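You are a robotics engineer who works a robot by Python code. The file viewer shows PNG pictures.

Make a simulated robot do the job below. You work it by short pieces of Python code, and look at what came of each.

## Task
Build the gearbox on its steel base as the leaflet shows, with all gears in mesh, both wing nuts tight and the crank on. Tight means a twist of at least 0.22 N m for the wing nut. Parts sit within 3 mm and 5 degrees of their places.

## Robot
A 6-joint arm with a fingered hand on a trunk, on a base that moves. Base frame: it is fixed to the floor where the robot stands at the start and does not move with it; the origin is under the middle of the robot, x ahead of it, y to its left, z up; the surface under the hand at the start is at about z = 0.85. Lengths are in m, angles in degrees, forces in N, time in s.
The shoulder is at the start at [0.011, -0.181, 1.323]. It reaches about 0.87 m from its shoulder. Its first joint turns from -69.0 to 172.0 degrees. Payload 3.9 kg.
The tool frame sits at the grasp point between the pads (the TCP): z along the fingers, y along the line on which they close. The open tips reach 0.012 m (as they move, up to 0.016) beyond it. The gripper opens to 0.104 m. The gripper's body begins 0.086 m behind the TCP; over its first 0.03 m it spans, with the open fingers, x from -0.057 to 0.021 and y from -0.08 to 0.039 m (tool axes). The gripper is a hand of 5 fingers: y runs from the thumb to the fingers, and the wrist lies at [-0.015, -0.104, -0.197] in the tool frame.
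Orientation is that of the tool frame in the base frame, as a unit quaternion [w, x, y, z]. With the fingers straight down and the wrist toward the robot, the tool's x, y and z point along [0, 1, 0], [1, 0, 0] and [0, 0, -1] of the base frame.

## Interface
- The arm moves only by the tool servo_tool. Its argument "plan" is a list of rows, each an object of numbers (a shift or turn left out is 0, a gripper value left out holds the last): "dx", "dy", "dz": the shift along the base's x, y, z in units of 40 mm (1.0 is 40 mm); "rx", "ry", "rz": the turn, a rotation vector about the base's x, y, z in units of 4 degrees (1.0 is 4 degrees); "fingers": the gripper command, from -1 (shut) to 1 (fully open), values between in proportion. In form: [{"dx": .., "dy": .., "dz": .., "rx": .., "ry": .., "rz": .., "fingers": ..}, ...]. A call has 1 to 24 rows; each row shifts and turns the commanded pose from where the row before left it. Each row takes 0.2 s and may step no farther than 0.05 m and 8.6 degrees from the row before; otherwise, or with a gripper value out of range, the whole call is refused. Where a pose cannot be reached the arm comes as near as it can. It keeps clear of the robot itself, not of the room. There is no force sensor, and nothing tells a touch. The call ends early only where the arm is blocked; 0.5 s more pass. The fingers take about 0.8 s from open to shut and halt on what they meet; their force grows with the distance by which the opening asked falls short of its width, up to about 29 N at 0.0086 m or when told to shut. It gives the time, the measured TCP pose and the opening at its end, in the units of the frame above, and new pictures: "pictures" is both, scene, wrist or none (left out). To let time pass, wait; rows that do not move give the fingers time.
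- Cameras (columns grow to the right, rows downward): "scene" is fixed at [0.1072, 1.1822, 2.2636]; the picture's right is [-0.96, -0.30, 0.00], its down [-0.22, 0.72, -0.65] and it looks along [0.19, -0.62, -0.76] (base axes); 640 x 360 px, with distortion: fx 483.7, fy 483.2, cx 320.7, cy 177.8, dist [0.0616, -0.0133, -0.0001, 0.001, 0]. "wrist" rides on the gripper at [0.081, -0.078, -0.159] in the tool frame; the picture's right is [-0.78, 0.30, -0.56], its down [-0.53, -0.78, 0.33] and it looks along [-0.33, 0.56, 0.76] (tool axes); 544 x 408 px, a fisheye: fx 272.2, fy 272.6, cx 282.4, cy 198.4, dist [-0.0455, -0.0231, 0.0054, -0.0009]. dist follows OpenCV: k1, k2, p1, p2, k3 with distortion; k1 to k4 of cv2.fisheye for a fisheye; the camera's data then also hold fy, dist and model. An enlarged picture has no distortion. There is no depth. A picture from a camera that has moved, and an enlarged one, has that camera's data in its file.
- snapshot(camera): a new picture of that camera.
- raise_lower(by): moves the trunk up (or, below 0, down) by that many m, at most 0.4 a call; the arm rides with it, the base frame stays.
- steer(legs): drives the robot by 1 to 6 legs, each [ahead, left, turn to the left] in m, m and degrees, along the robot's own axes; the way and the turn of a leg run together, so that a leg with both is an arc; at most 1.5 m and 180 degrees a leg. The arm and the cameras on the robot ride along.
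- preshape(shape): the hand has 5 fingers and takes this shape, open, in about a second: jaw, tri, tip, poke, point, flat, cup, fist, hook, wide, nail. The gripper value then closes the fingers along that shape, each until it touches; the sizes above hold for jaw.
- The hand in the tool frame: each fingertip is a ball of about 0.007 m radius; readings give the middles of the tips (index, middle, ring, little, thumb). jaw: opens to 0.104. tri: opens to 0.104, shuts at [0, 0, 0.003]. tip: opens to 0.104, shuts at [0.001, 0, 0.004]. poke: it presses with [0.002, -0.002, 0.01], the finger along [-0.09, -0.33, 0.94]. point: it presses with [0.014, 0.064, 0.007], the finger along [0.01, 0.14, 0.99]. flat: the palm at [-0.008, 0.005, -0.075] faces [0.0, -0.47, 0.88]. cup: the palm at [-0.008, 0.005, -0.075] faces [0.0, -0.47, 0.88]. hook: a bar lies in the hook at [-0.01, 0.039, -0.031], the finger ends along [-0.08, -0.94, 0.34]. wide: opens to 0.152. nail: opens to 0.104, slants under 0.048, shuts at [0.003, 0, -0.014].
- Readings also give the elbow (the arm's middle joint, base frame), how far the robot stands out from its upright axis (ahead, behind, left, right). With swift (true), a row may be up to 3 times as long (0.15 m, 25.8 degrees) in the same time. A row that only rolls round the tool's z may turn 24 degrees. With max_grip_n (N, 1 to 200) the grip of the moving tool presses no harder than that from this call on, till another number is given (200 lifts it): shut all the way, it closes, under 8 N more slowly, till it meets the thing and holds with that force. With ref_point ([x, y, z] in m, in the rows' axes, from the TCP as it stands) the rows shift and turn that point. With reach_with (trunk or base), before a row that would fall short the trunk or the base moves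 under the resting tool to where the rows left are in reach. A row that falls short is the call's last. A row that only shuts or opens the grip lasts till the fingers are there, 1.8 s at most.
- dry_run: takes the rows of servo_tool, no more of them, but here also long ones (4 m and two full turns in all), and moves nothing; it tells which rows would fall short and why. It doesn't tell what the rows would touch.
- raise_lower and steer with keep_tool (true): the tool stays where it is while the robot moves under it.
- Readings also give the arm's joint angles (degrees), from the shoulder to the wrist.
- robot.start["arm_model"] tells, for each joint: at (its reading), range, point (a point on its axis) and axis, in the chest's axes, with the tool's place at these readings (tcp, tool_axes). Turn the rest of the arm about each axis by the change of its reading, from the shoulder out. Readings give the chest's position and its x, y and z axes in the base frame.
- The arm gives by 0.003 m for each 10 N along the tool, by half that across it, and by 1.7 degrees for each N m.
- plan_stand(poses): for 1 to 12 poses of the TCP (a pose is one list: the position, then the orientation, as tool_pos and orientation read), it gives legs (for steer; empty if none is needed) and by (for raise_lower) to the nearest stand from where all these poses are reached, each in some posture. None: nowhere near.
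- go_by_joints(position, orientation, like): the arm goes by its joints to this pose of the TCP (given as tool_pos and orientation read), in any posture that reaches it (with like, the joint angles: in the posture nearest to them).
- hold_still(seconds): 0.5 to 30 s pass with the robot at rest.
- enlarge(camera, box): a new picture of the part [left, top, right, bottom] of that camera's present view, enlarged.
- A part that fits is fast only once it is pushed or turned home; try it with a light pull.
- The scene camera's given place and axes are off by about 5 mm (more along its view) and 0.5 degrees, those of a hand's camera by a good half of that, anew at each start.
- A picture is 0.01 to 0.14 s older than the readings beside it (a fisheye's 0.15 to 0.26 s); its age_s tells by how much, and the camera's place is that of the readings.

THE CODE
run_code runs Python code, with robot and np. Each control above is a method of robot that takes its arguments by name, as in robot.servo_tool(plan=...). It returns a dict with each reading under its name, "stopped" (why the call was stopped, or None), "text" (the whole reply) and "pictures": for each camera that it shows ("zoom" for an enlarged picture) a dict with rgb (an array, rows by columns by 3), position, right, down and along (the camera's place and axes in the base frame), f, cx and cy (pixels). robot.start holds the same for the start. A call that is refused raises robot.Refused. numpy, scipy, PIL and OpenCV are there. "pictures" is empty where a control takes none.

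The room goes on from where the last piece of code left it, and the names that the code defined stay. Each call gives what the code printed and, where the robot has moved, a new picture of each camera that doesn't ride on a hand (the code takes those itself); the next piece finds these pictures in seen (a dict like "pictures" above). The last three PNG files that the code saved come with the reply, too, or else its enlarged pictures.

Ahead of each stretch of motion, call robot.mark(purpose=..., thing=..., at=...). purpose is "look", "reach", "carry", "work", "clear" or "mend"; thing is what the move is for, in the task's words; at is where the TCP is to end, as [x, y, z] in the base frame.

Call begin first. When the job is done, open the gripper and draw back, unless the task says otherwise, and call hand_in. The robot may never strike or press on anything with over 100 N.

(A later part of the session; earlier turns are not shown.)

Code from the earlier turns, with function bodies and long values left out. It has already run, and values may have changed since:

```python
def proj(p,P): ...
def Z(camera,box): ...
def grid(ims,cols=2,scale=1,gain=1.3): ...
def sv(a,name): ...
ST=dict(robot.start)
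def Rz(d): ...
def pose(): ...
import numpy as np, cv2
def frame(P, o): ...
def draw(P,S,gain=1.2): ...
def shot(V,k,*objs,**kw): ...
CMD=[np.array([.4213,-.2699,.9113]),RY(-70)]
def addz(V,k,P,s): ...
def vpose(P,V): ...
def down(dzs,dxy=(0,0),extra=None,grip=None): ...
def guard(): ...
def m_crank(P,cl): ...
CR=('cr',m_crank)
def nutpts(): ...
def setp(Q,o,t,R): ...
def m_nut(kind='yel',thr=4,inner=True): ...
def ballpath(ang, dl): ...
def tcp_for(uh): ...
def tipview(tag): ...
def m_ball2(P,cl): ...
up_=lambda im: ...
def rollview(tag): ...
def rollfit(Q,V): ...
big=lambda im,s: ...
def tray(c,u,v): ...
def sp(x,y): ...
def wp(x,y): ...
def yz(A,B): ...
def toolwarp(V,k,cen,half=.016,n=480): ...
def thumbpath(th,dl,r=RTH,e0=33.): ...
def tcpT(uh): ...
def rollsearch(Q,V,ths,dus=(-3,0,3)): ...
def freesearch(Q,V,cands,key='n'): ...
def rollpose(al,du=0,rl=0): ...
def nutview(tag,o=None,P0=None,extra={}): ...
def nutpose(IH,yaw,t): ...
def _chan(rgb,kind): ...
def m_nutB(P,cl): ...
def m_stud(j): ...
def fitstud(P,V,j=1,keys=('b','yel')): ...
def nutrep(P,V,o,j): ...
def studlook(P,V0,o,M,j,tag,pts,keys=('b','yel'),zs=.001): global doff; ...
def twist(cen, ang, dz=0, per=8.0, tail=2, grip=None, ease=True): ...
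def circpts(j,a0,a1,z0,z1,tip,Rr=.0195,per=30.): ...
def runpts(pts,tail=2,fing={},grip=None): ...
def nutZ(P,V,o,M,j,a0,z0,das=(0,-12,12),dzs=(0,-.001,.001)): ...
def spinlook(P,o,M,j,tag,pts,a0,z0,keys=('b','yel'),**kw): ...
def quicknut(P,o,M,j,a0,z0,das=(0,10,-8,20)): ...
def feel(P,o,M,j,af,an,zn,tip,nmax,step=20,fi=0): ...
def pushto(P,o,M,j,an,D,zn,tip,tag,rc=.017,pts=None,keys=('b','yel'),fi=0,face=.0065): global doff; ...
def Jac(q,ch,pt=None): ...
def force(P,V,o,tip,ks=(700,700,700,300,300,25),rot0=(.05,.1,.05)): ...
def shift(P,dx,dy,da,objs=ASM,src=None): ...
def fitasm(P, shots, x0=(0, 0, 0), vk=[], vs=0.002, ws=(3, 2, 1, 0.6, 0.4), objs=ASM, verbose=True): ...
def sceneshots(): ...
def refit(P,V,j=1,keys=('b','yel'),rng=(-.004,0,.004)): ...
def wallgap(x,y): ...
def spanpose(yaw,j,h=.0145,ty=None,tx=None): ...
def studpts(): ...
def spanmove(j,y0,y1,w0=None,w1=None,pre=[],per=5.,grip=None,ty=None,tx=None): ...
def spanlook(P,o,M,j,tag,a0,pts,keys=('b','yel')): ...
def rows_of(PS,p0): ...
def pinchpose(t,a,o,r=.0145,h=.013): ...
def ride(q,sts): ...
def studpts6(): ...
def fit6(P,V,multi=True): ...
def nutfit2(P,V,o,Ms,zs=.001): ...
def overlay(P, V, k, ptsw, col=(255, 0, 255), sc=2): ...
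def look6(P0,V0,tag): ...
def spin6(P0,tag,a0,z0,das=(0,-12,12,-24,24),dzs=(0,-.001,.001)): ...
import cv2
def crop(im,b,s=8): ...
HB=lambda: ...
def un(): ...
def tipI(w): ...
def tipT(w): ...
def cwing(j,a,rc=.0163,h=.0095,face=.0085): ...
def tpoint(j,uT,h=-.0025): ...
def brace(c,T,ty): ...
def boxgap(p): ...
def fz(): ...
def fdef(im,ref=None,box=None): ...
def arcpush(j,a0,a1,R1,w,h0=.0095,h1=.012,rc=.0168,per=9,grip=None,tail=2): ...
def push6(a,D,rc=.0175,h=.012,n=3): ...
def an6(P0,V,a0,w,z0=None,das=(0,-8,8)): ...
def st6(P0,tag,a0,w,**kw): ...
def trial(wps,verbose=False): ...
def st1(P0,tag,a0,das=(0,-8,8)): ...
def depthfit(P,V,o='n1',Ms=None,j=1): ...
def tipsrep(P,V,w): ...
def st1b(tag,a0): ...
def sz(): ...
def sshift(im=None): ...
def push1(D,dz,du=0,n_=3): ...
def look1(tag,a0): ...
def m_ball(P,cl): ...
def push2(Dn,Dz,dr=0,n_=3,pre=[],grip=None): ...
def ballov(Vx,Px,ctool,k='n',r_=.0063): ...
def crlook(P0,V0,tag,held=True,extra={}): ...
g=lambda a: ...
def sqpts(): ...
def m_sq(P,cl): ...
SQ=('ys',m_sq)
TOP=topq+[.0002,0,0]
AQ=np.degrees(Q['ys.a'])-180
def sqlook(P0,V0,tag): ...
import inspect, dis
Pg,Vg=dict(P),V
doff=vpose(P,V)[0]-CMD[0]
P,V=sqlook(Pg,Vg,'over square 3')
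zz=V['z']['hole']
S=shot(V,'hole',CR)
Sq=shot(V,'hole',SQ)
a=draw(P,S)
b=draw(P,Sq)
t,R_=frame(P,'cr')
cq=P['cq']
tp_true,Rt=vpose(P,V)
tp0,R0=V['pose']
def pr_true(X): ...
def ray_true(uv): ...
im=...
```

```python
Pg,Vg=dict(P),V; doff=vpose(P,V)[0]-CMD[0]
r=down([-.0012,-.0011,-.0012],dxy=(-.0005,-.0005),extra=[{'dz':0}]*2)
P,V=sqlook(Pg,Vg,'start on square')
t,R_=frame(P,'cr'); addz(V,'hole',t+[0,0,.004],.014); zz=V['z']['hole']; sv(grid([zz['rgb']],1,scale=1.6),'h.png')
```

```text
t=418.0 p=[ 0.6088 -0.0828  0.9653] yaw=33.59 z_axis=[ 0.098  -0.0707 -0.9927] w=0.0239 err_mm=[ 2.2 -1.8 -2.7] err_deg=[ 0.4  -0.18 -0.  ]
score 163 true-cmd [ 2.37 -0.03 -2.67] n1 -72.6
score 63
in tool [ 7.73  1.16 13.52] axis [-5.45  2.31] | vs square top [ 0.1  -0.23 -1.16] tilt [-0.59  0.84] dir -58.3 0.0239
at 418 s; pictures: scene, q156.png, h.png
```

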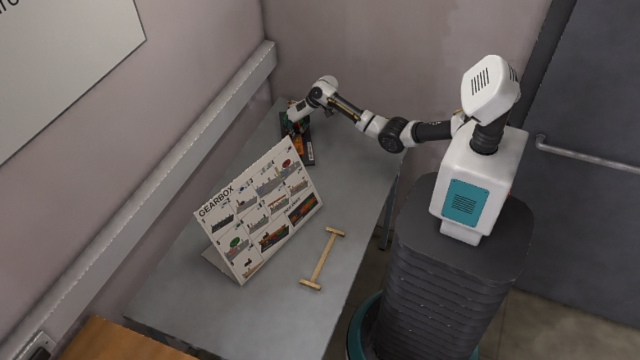

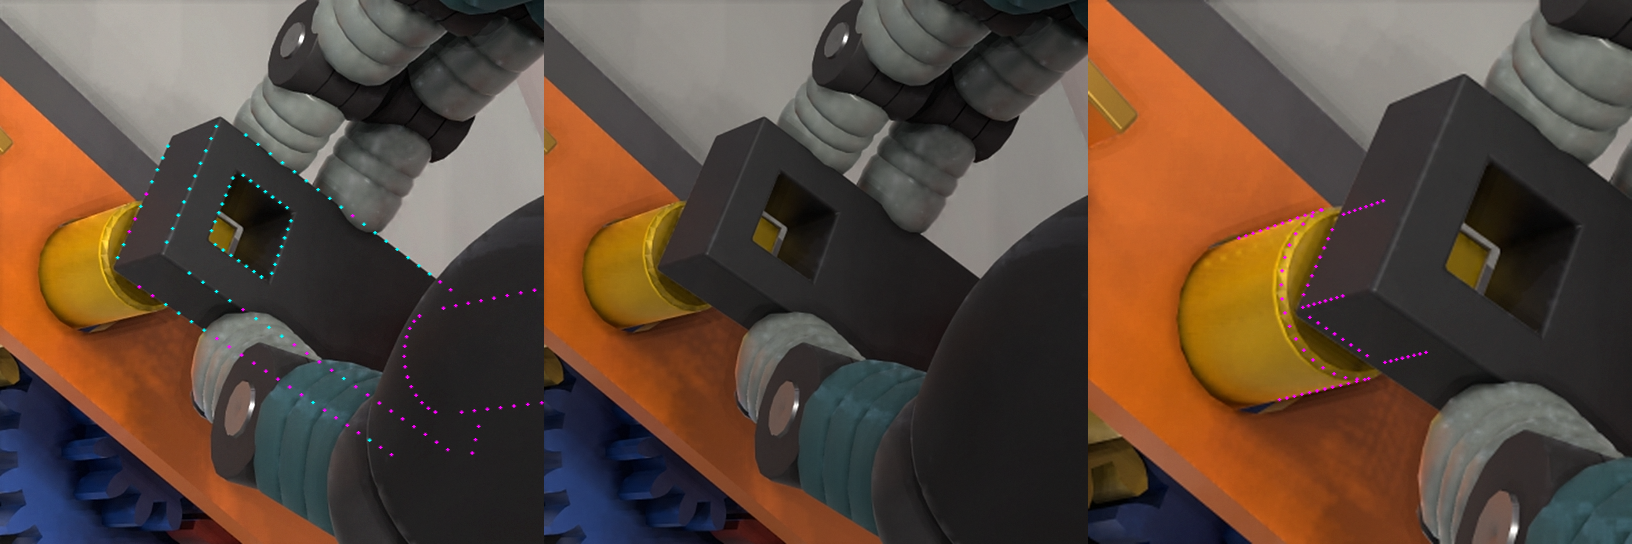

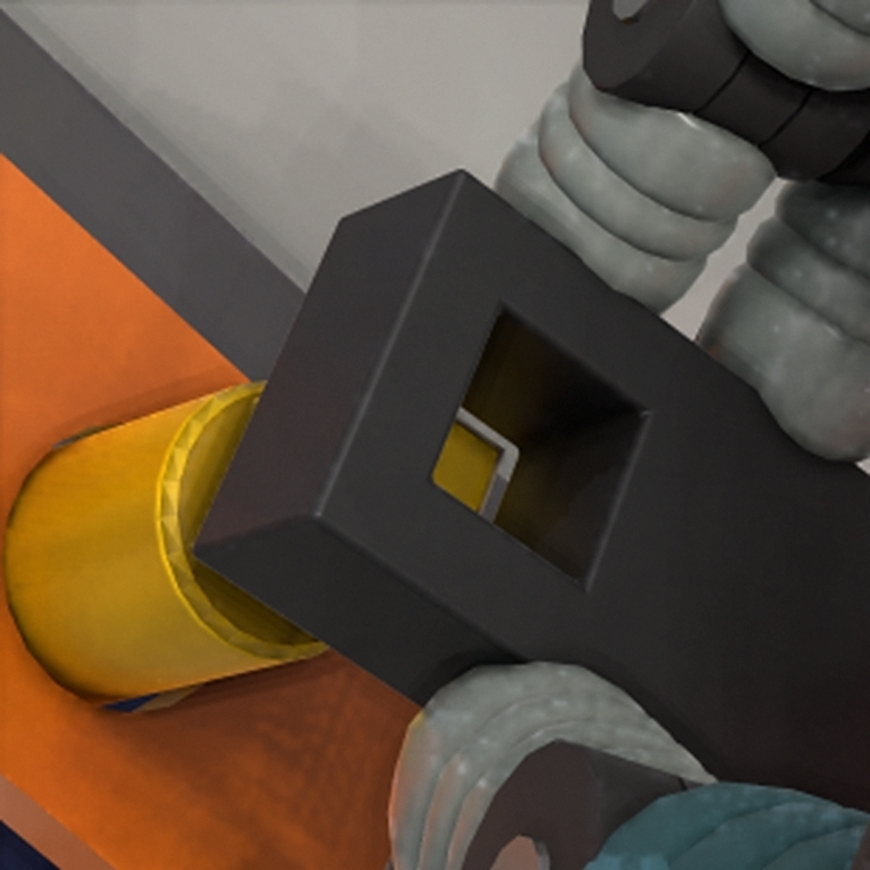

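```python
Pg,Vg=dict(P),V; doff=vpose(P,V)[0]-CMD[0]
r=down([-.0012,-.0015,-.0023],dxy=(-.0002,0),extra=[{'dz':0}]*2)
P,V=sqlook(Pg,Vg,'entering')
t,R_=frame(P,'cr'); addz(V,'hole',t+[0,0,.004],.014); zz=V['z']['hole']; sv(grid([zz['rgb']],1,scale=1.6),'h.png')
```

```text
t=419.1 p=[ 0.6099 -0.0826  0.9638] yaw=33.69 z_axis=[ 0.0998 -0.0715 -0.9924] w=0.024 err_mm=[ 3.5 -1.6  0.8] err_deg=[ 0.34 -0.28  0.1 ]
score 138 true-cmd [3.02 0.27 0.15] n1 -72.6
score 64
in tool [ 7.6   1.2  12.87] axis [-6.82  1.86] | vs square top [ 0.65  0.03 -2.68] tilt [-0.45 -0.56] dir -58.2 0.024
at 419 s; pictures: scene, q157.png, h.png
```

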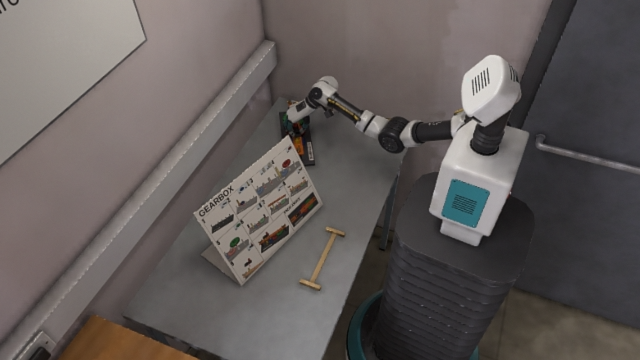

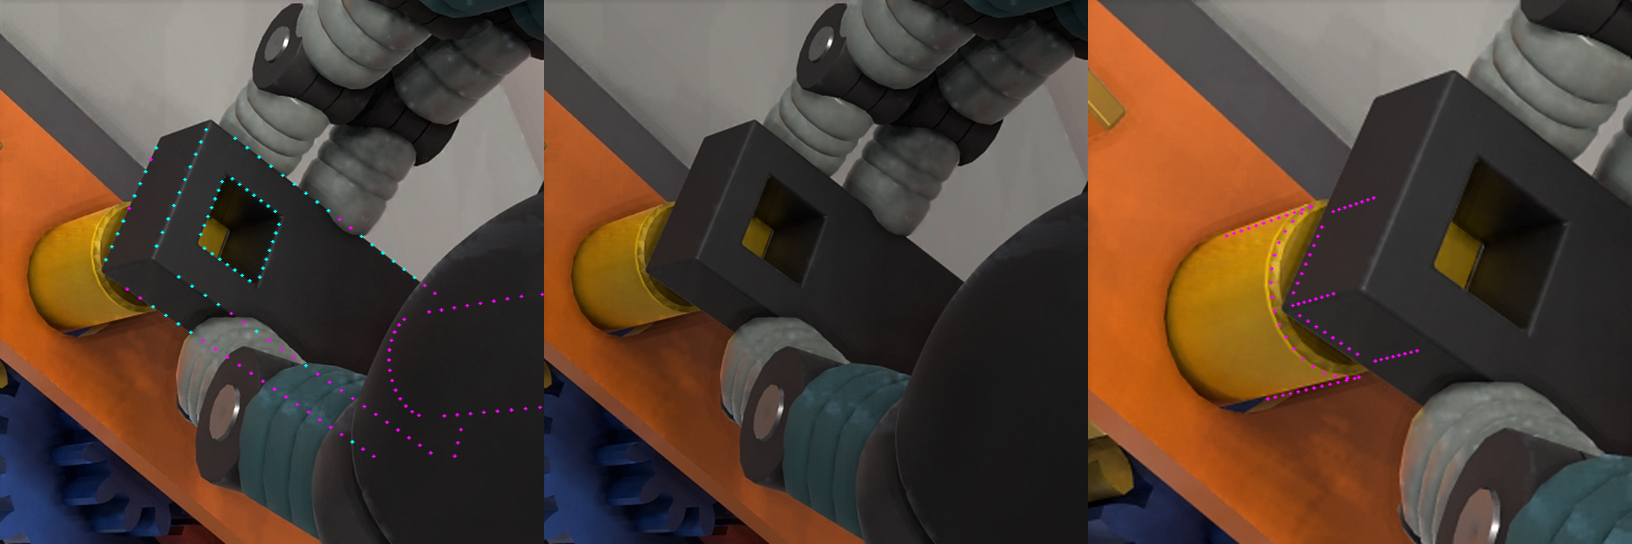

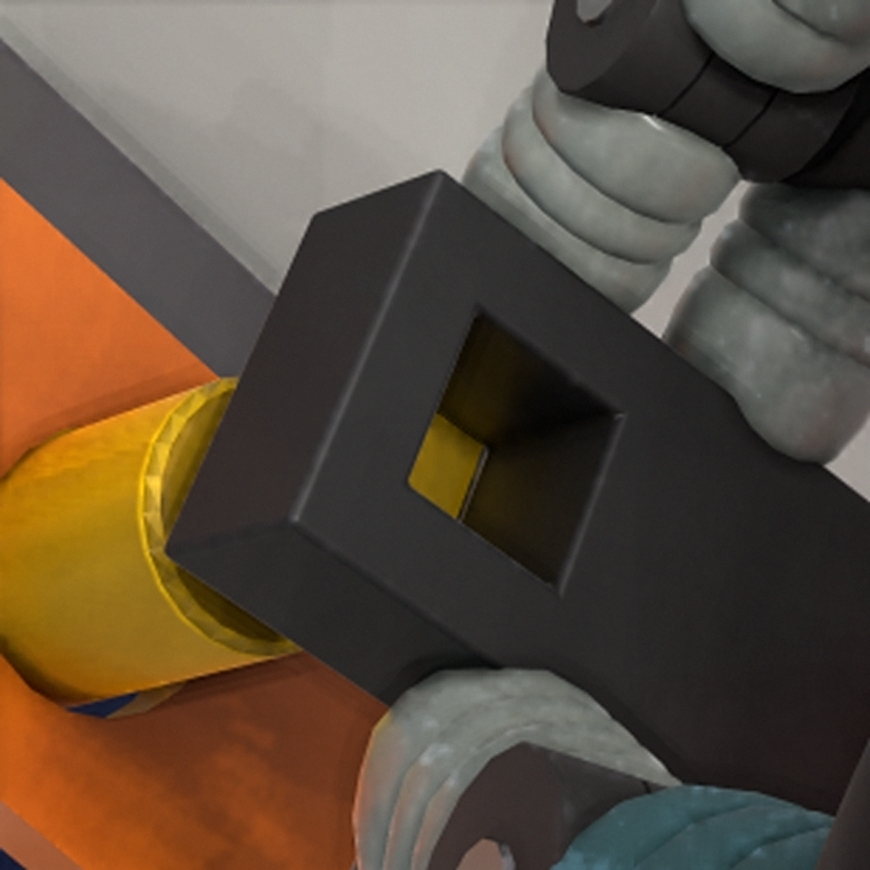

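```python
Pg,Vg=dict(P),V; doff=vpose(P,V)[0]-CMD[0]
cy_=Rz(AQ)@[0,1,0]; cx_=Rz(AQ)@[1,0,0]
d=cy_*.0012+cx_*.0001
r=down([.0015],dxy=(d[0],d[1]),extra=[{'dz':0}]*2)
P,V=sqlook(Pg,Vg,'shifted')
t,R_=frame(P,'cr'); addz(V,'hole',t+[0,0,.004],.014); zz=V['z']['hole']; sv(grid([zz['rgb']],1,scale=1.6),'h.png')
```

```text
t=420.5 p=[ 0.6097 -0.0805  0.9603] yaw=33.69 z_axis=[ 0.097  -0.0768 -0.9923] w=0.024 err_mm=[ 2.3 -0.1 -4.2] err_deg=[ 0.04 -0.11  0.08]
score 153 true-cmd [ 2.1   0.12 -3.59] n1 -72.6
score 61
in tool [ 7.71  0.77 13.12] axis [-5.35  2.01] | vs square top [ 0.36  0.19 -5.22] tilt [-0.97  1.06] dir -58.1 0.024
at 421 s; pictures: scene, q158.png, h.png
```

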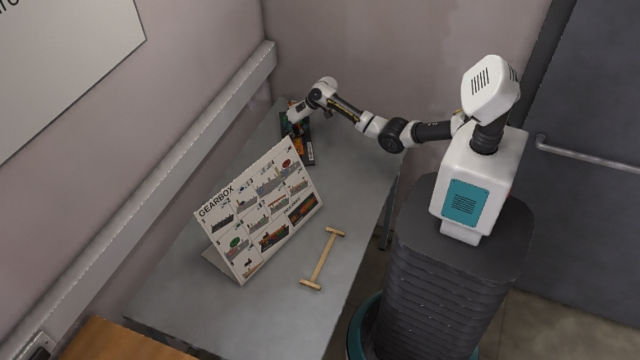

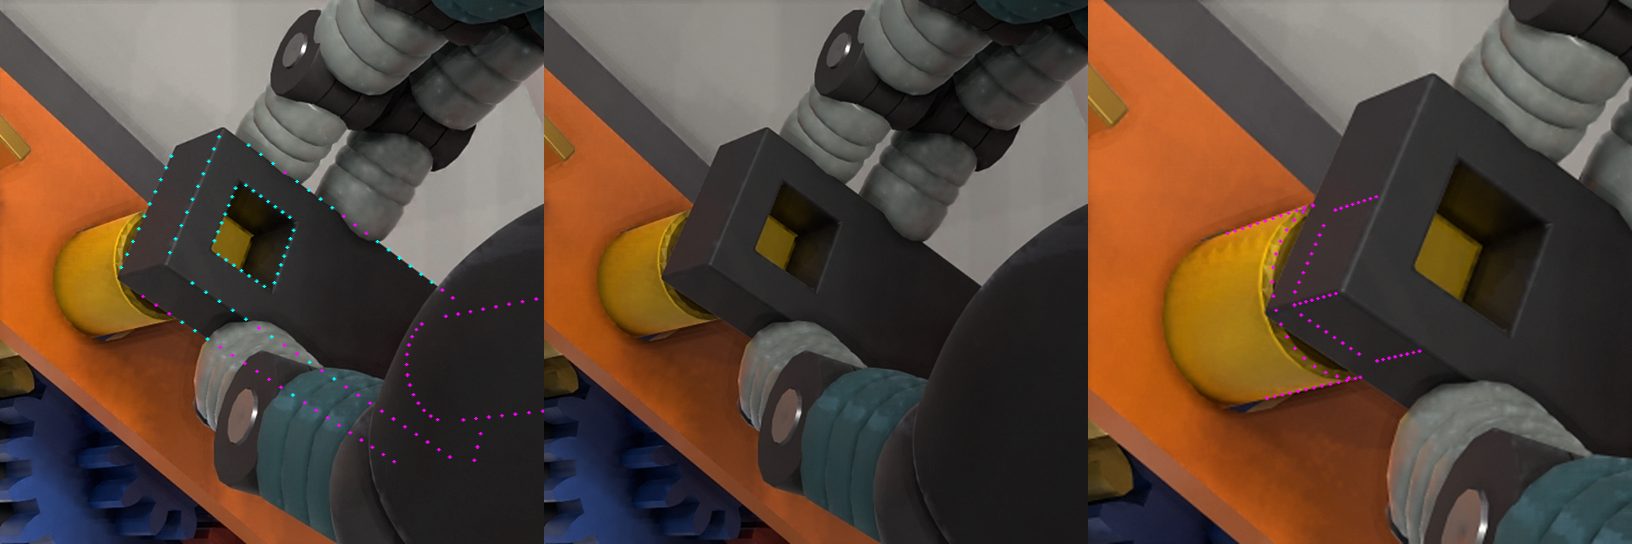

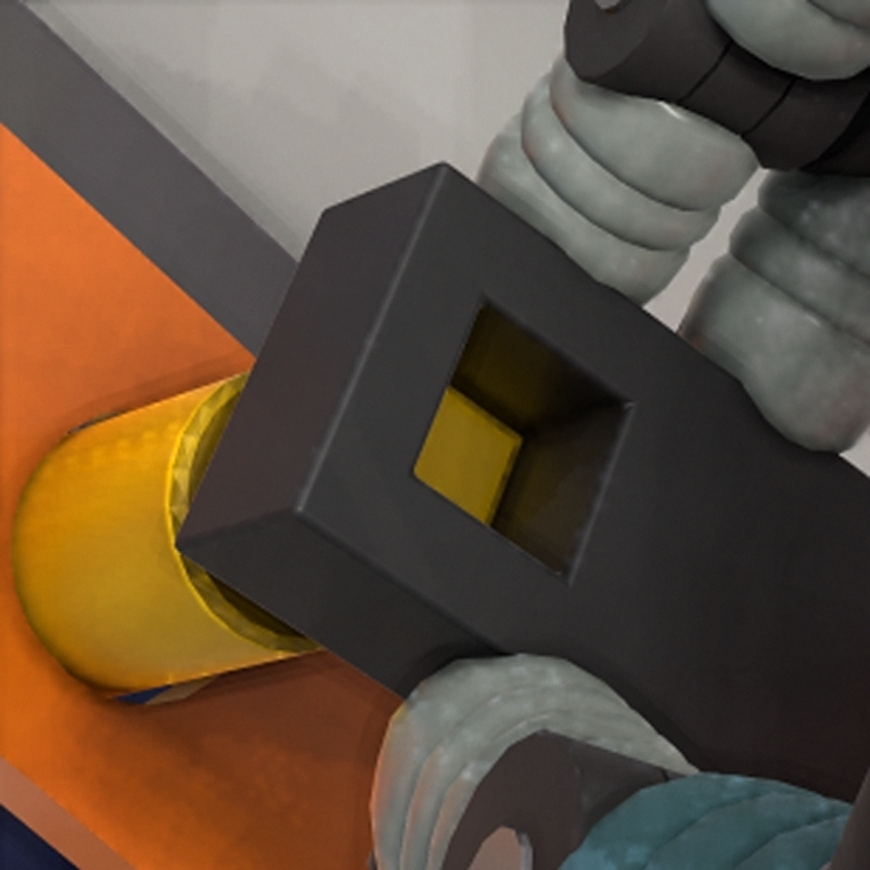

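```python
Pg,Vg=dict(P),V; doff=vpose(P,V)[0]-CMD[0]
robot.mark(purpose='work',thing='crank',at=[float(x) for x in pose()[0]+[0,0,-.009]])
r=down([-.002,-.0035,-.003,-.002],dxy=(0,0),extra=[{'dz':0}]*2)
doff=doff+[0,0,.001]
P,V=sqlook(Pg,Vg,'seat')
t,R_=frame(P,'cr'); addz(V,'hole',t+[0,0,.004],.02); zz=V['z']['hole']; sv(grid([zz['rgb']],1,scale=1.6),'h.png')
```

```text
t=422.0 p=[ 0.6094 -0.0814  0.9519] yaw=33.69 z_axis=[ 0.097  -0.0768 -0.9923] w=0.0222 err_mm=[ 2.  -1.  -2.1] err_deg=[ 0.04 -0.11  0.08]
score 137 true-cmd [ 2.25  0.47 -2.04] n1 -72.6
score 61
in tool [ 7.41  0.71 13.55] axis [-5.5   1.53] | vs square top [  0.65   0.21 -14.57] tilt [-1.24  0.71] dir -58.1 0.0222
at 422 s; pictures: scene, q159.png, h.png
```

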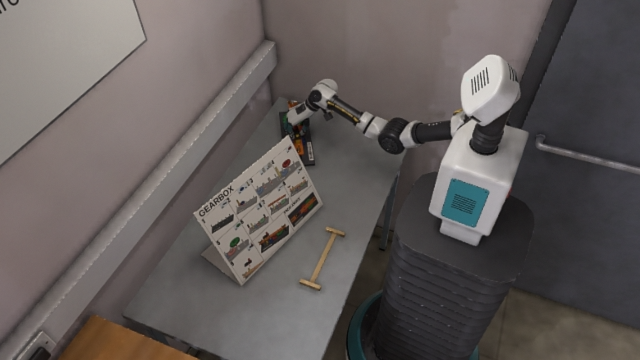

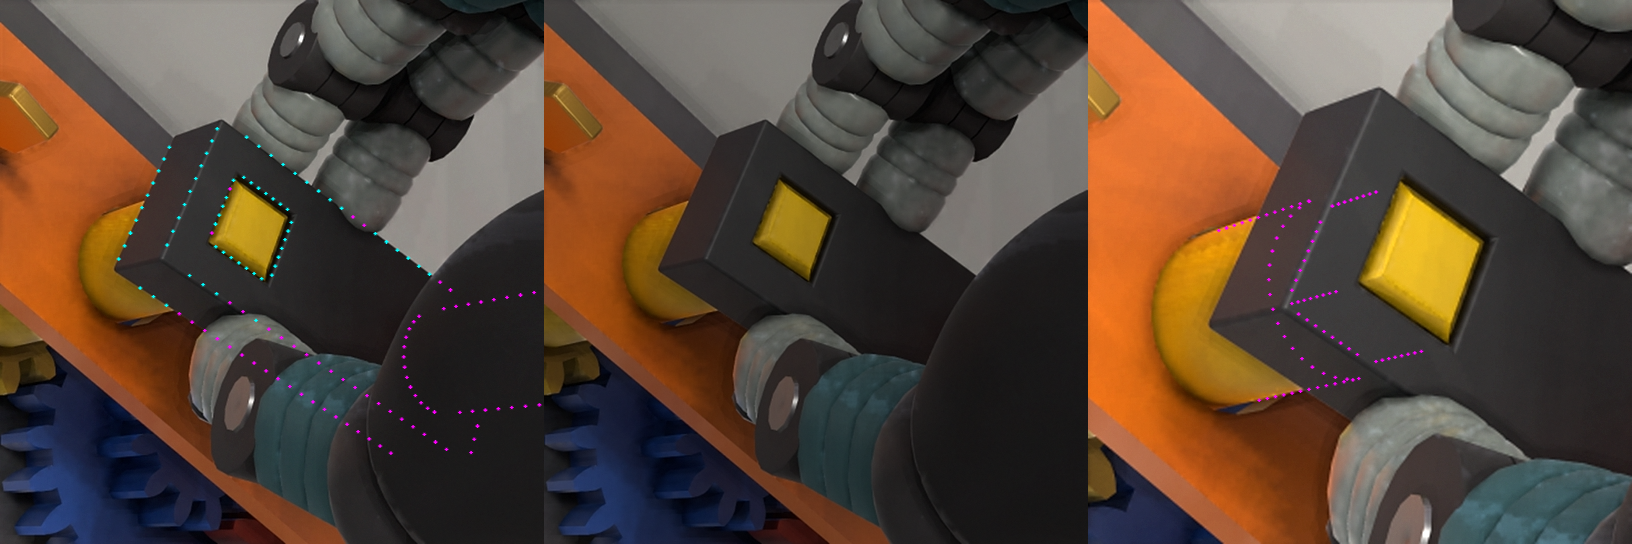

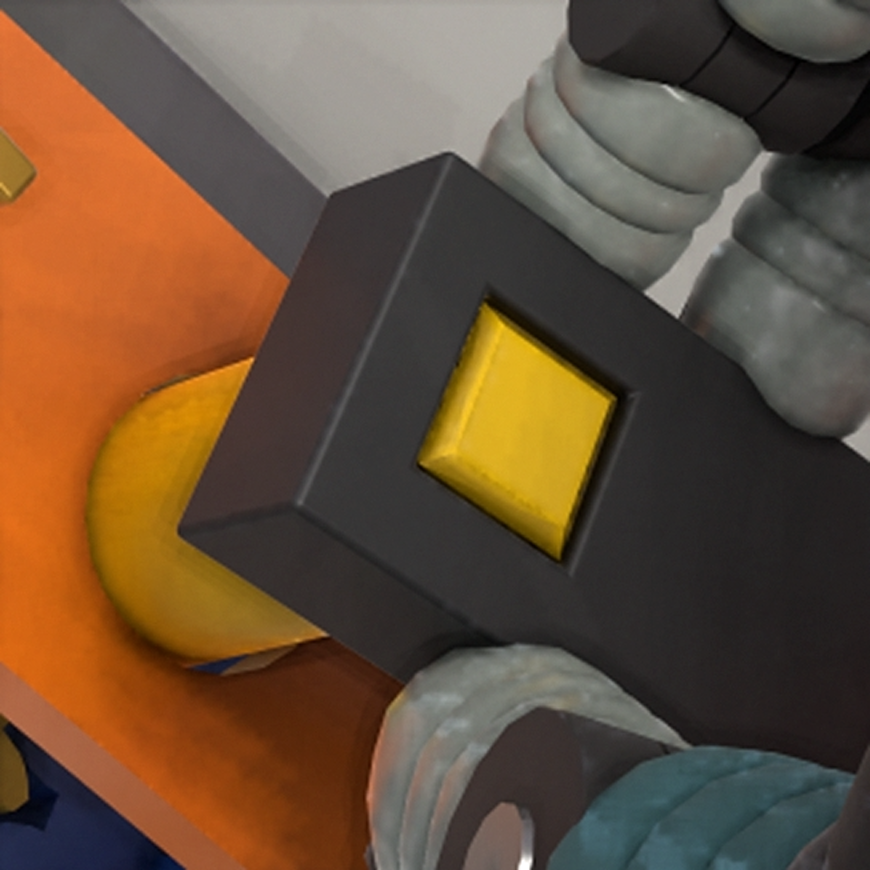

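```python
a=Z('scene',[215,215,285,285]); b=Z('scene',[255,180,325,250]); 
sv(grid([a,b],2,scale=2,gain=1.1),'leaf.png')
c=Z('scene',[270,85,330,145]); sv(grid([c],1,scale=2,gain=1.5),'sc.png')
```

```text
at 422 s; pictures: sc.png
```

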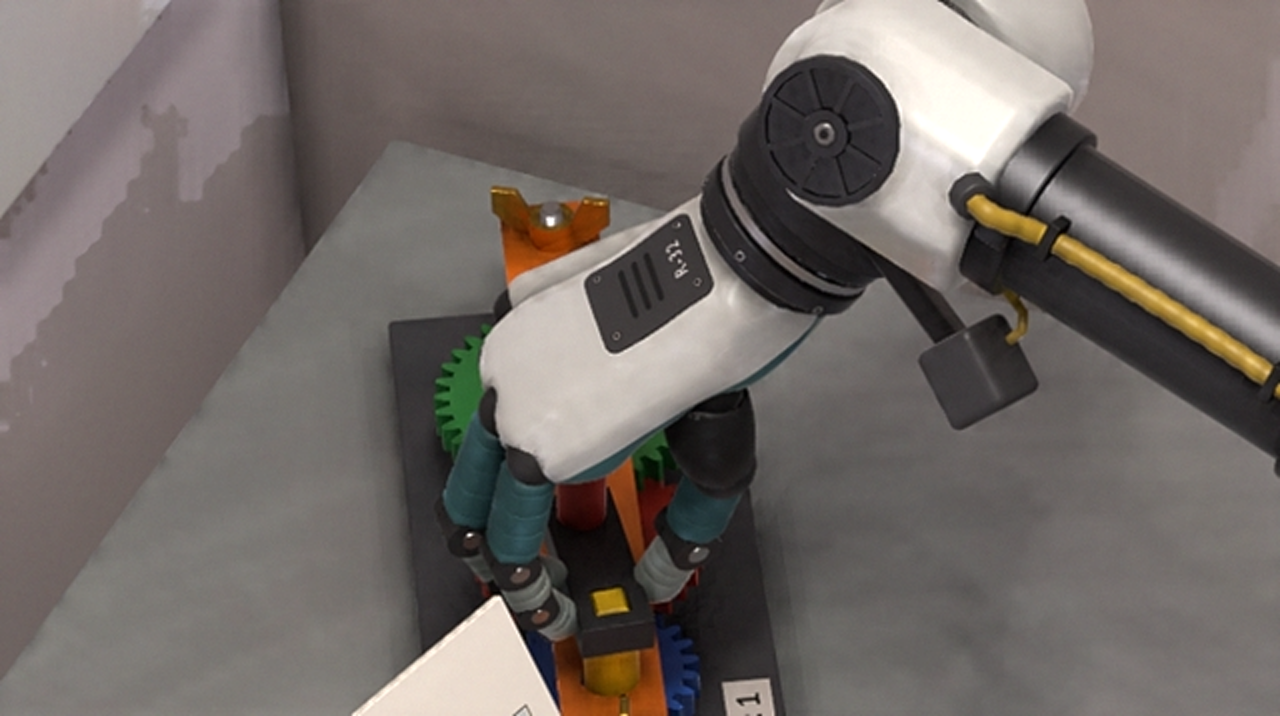

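View leaf.png

```text
The path leaf.png is not an absolute path, it should start with `/`. Maybe you meant /leaf.png?
```

```python
import os
a=Z('scene',[195,135,325,285]); a1=Z('scene',[222,235,282,285]); b=Z('scene',[265,185,325,245])
sv(grid([a1,b],2,scale=1.4,gain=1.1),'leaf2.png'); print(os.getcwd())
```

```text
/workdir/runs/start0
at 422 s; pictures: leaf2.png
```

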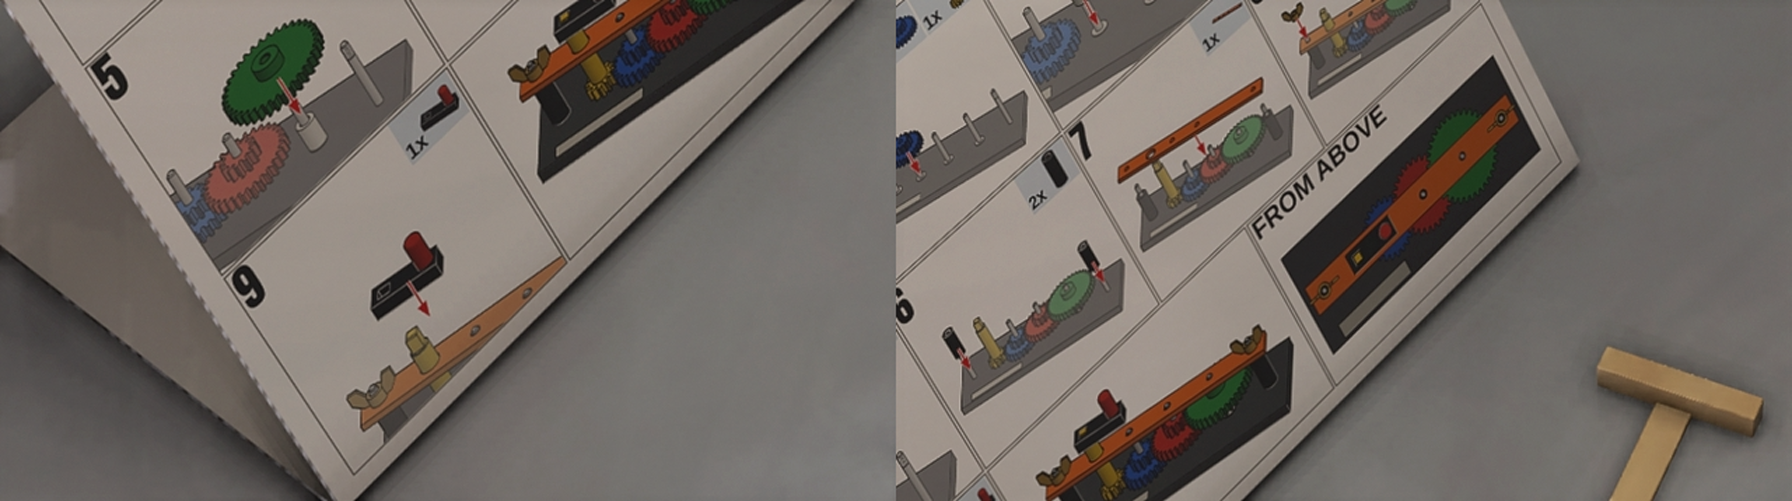

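```python
Pg,Vg=dict(P),V; doff=vpose(P,V)[0]-CMD[0]
r=down([-.0015,-.0015],dxy=(0,0),extra=[{'dz':0}]*2)
doff=doff+[0,0,.002]
P,V=sqlook(Pg,Vg,'pressed')
t,R_=frame(P,'cr'); addz(V,'hole',t+[0,0,.004],.02); zz=V['z']['hole']; sv(grid([Vg['z']['hole']['rgb'],zz['rgb']],2,scale=1.4),'h.png'); print(ST['fingertips'])
```

```text
t=422.9 p=[ 0.6104 -0.0822  0.9502] yaw=33.69 z_axis=[ 0.0997 -0.076  -0.9921] w=0.0217 err_mm=[ 3.  -1.8 -0.8] err_deg=[ 0.09 -0.27  0.09]
score 134 true-cmd [ 2.23  0.41 -1.17] n1 -72.5
score 48
in tool [ 7.49  1.   13.67] axis [-6.98  0.97] | vs square top [  0.89   0.35 -16.82] tilt [-1.05 -0.78] dir -58.1 0.0217
[[0.0077, 0.018, 0.0038], [-0.0088, 0.0186, 0.003], [-0.0253, -0.0051, -0.0648], [-0.0373, -0.0066, -0.0697], [0.0009, -0.0159, 0.0032]]
at 423 s; pictures: scene, q160.png, h.png
```

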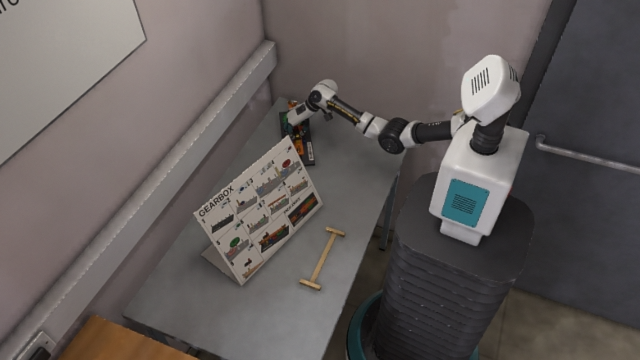

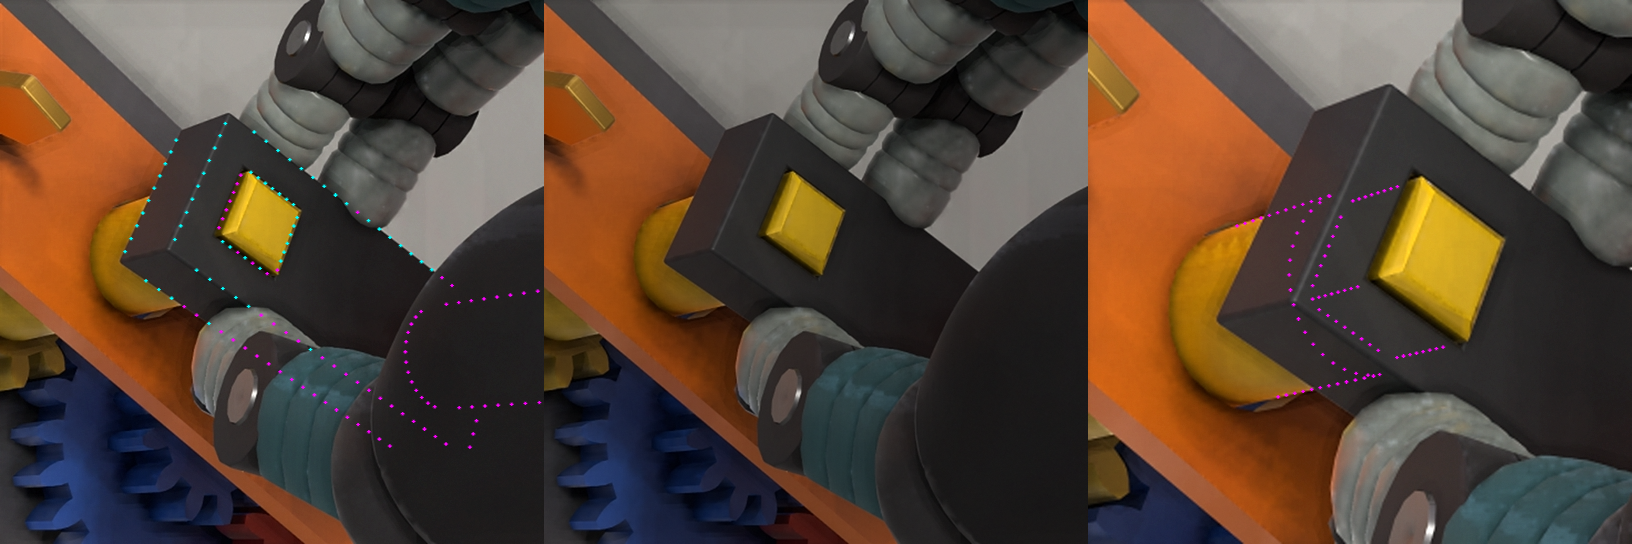

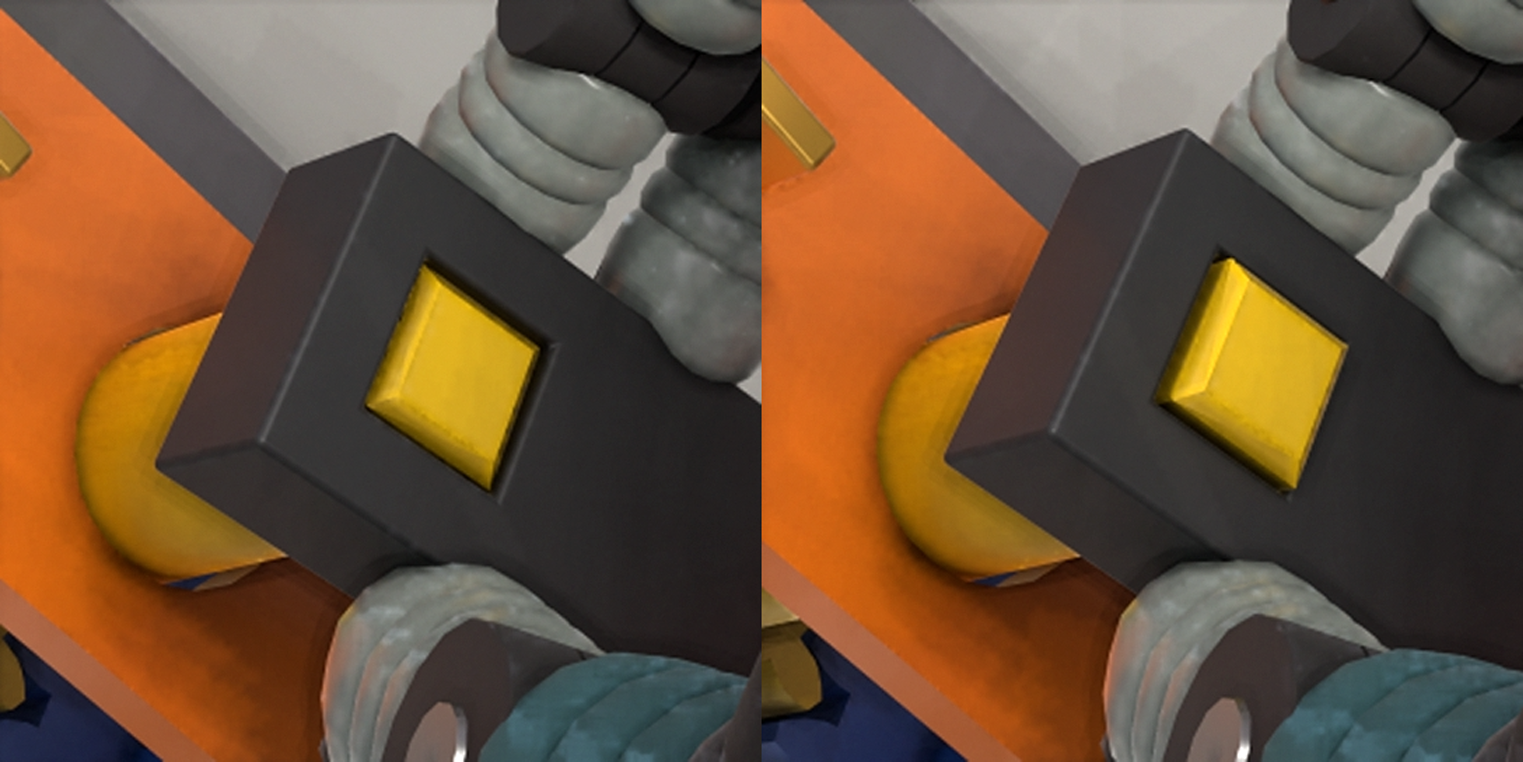

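```python
Pg,Vg=dict(P),V; doff=vpose(P,V)[0]-CMD[0]
r=down([-.001,-.0012],dxy=(0,0),extra=[{'dz':0}]*2)
doff=doff+[0,0,.002]
P,V=sqlook(Pg,Vg,'pressed2')
t,R_=frame(P,'cr'); addz(V,'hole',t+[0,0,.004],.02); zz=V['z']['hole']; sv(grid([Vg['z']['hole']['rgb'],zz['rgb']],2,scale=1.4),'h.png'); print(ST['fingertips'])
```

```text
t=423.8 p=[ 0.6084 -0.0823  0.9498] yaw=33.69 z_axis=[ 0.0997 -0.076  -0.9921] w=0.0228 err_mm=[ 1.  -1.9  1. ] err_deg=[ 0.09 -0.27  0.09]
score 138 true-cmd [2.54 0.38 0.56] n1 -72.6
score 50
in tool [ 7.43  0.98 13.51] axis [-6.06  1.39] | vs square top [  1.19   0.28 -17.14] tilt [-1.17  0.26] dir -58.8 0.0228
[[0.0077, 0.018, 0.0038], [-0.0088, 0.0186, 0.003], [-0.0253, -0.0051, -0.0648], [-0.0373, -0.0066, -0.0697], [-0.0002, -0.0168, 0.0024]]
at 424 s; pictures: scene, q161.png, h.png
```

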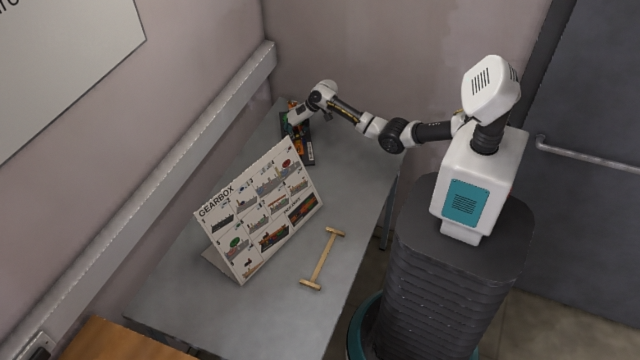

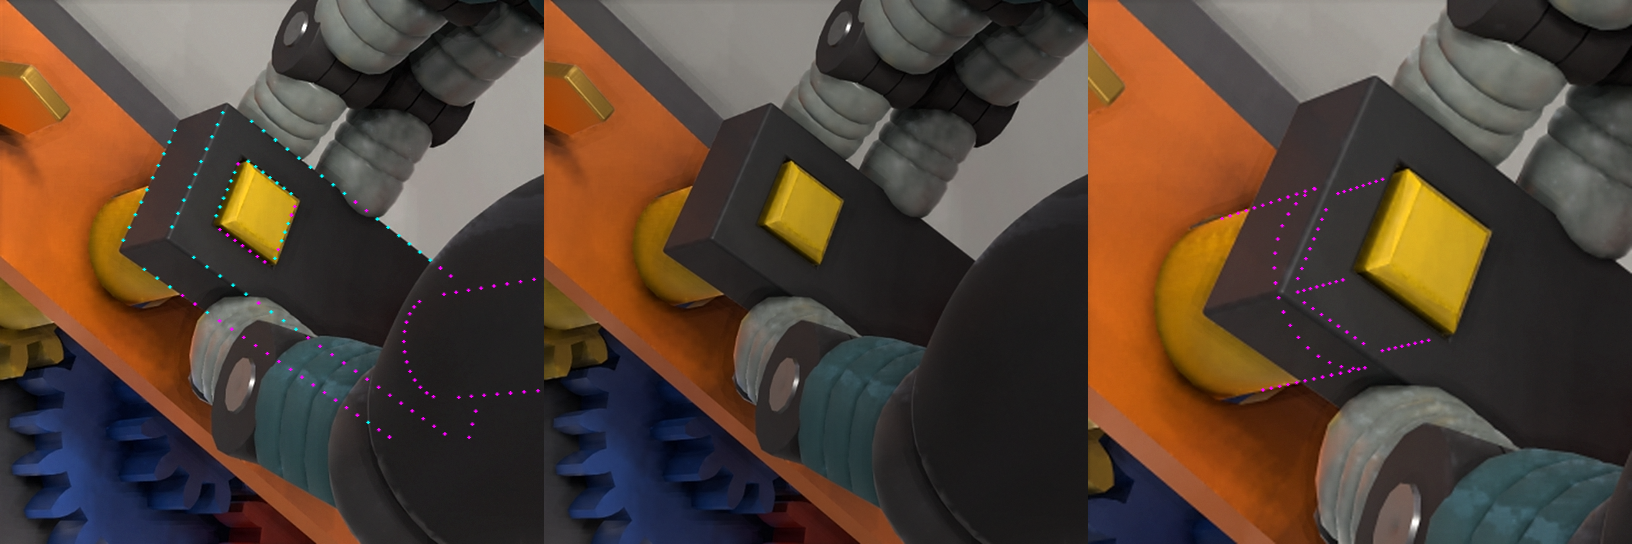

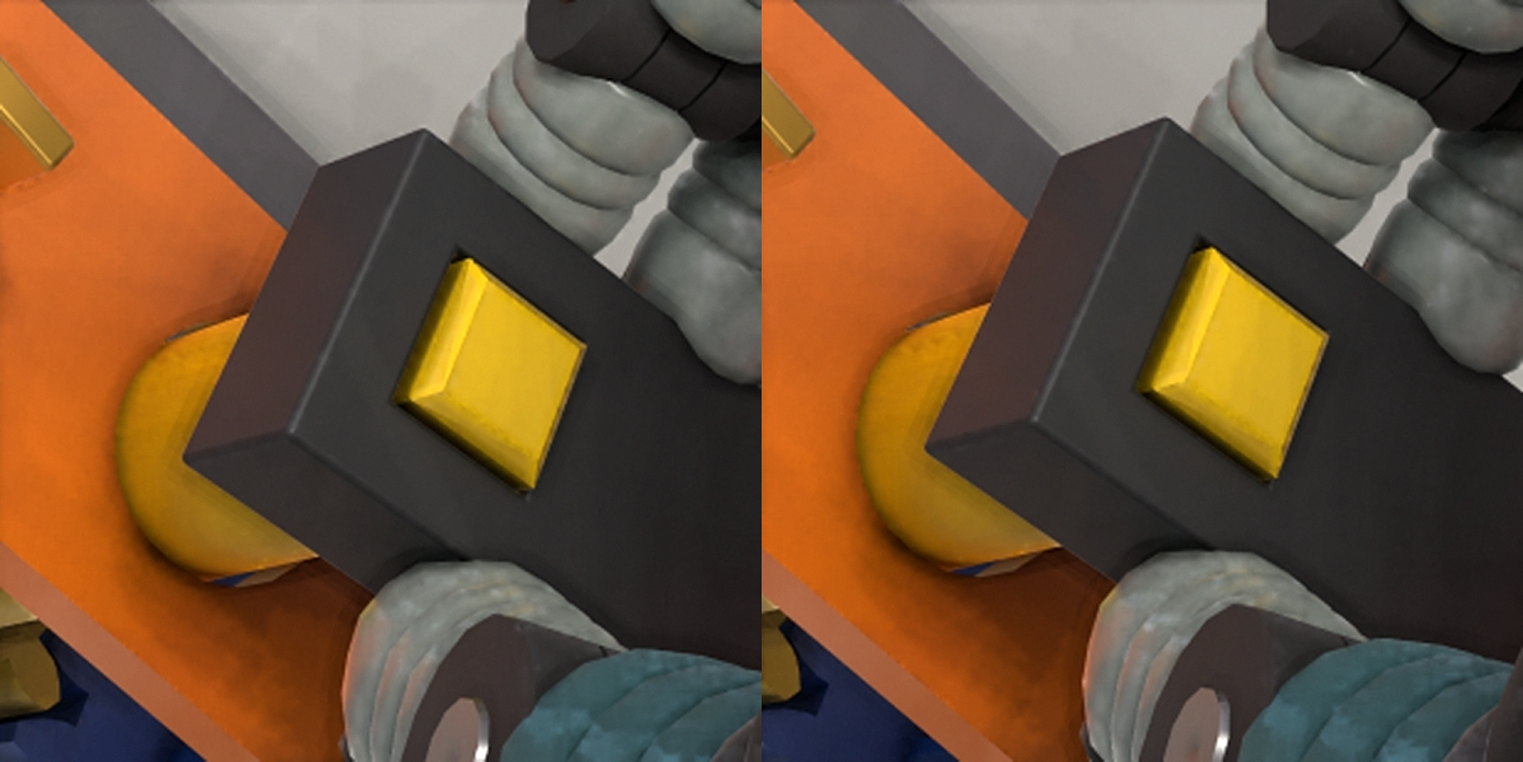

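```python
Pg,Vg=dict(P),V; doff=vpose(P,V)[0]-CMD[0]; Pseat,Vseat=dict(P),V; Cseat=CMD[0].copy()
robot.mark(purpose='work',thing='crank (light pull)',at=[float(x) for x in pose()[0]+[0,0,.002]])
r=down([.002,.0025,.0015],dxy=(0,0),extra=[{'dz':0}]*2)
doff=doff+[0,0,-.004]
P,V=sqlook(Pg,Vg,'pull')
t,R_=frame(P,'cr'); addz(V,'hole',t+[0,0,.004],.02); zz=V['z']['hole']; sv(grid([Vg['z']['hole']['rgb'],zz['rgb']],2,scale=1.4),'h.png'); print(ST['fingertips'])
```

```text
t=424.9 p=[ 0.6104 -0.0812  0.9521] yaw=33.69 z_axis=[ 0.0987 -0.0777 -0.9921] w=0.0232 err_mm=[ 3.  -0.8 -2.7] err_deg=[-0.02 -0.21  0.08]
score 138 true-cmd [ 2.22  0.53 -3.95] n1 -72.5
score 48
in tool [ 7.14  0.98 13.93] axis [-5.41  2.06] | vs square top [  1.04   0.18 -16.02] tilt [-0.85  1.06] dir -58.3 0.0232
[[0.0077, 0.018, 0.0038], [-0.0088, 0.0186, 0.003], [-0.0253, -0.0051, -0.0648], [-0.0373, -0.0066, -0.0697], [-0.0002, -0.0168, 0.0024]]
at 425 s; pictures: scene, q162.png, h.png
```

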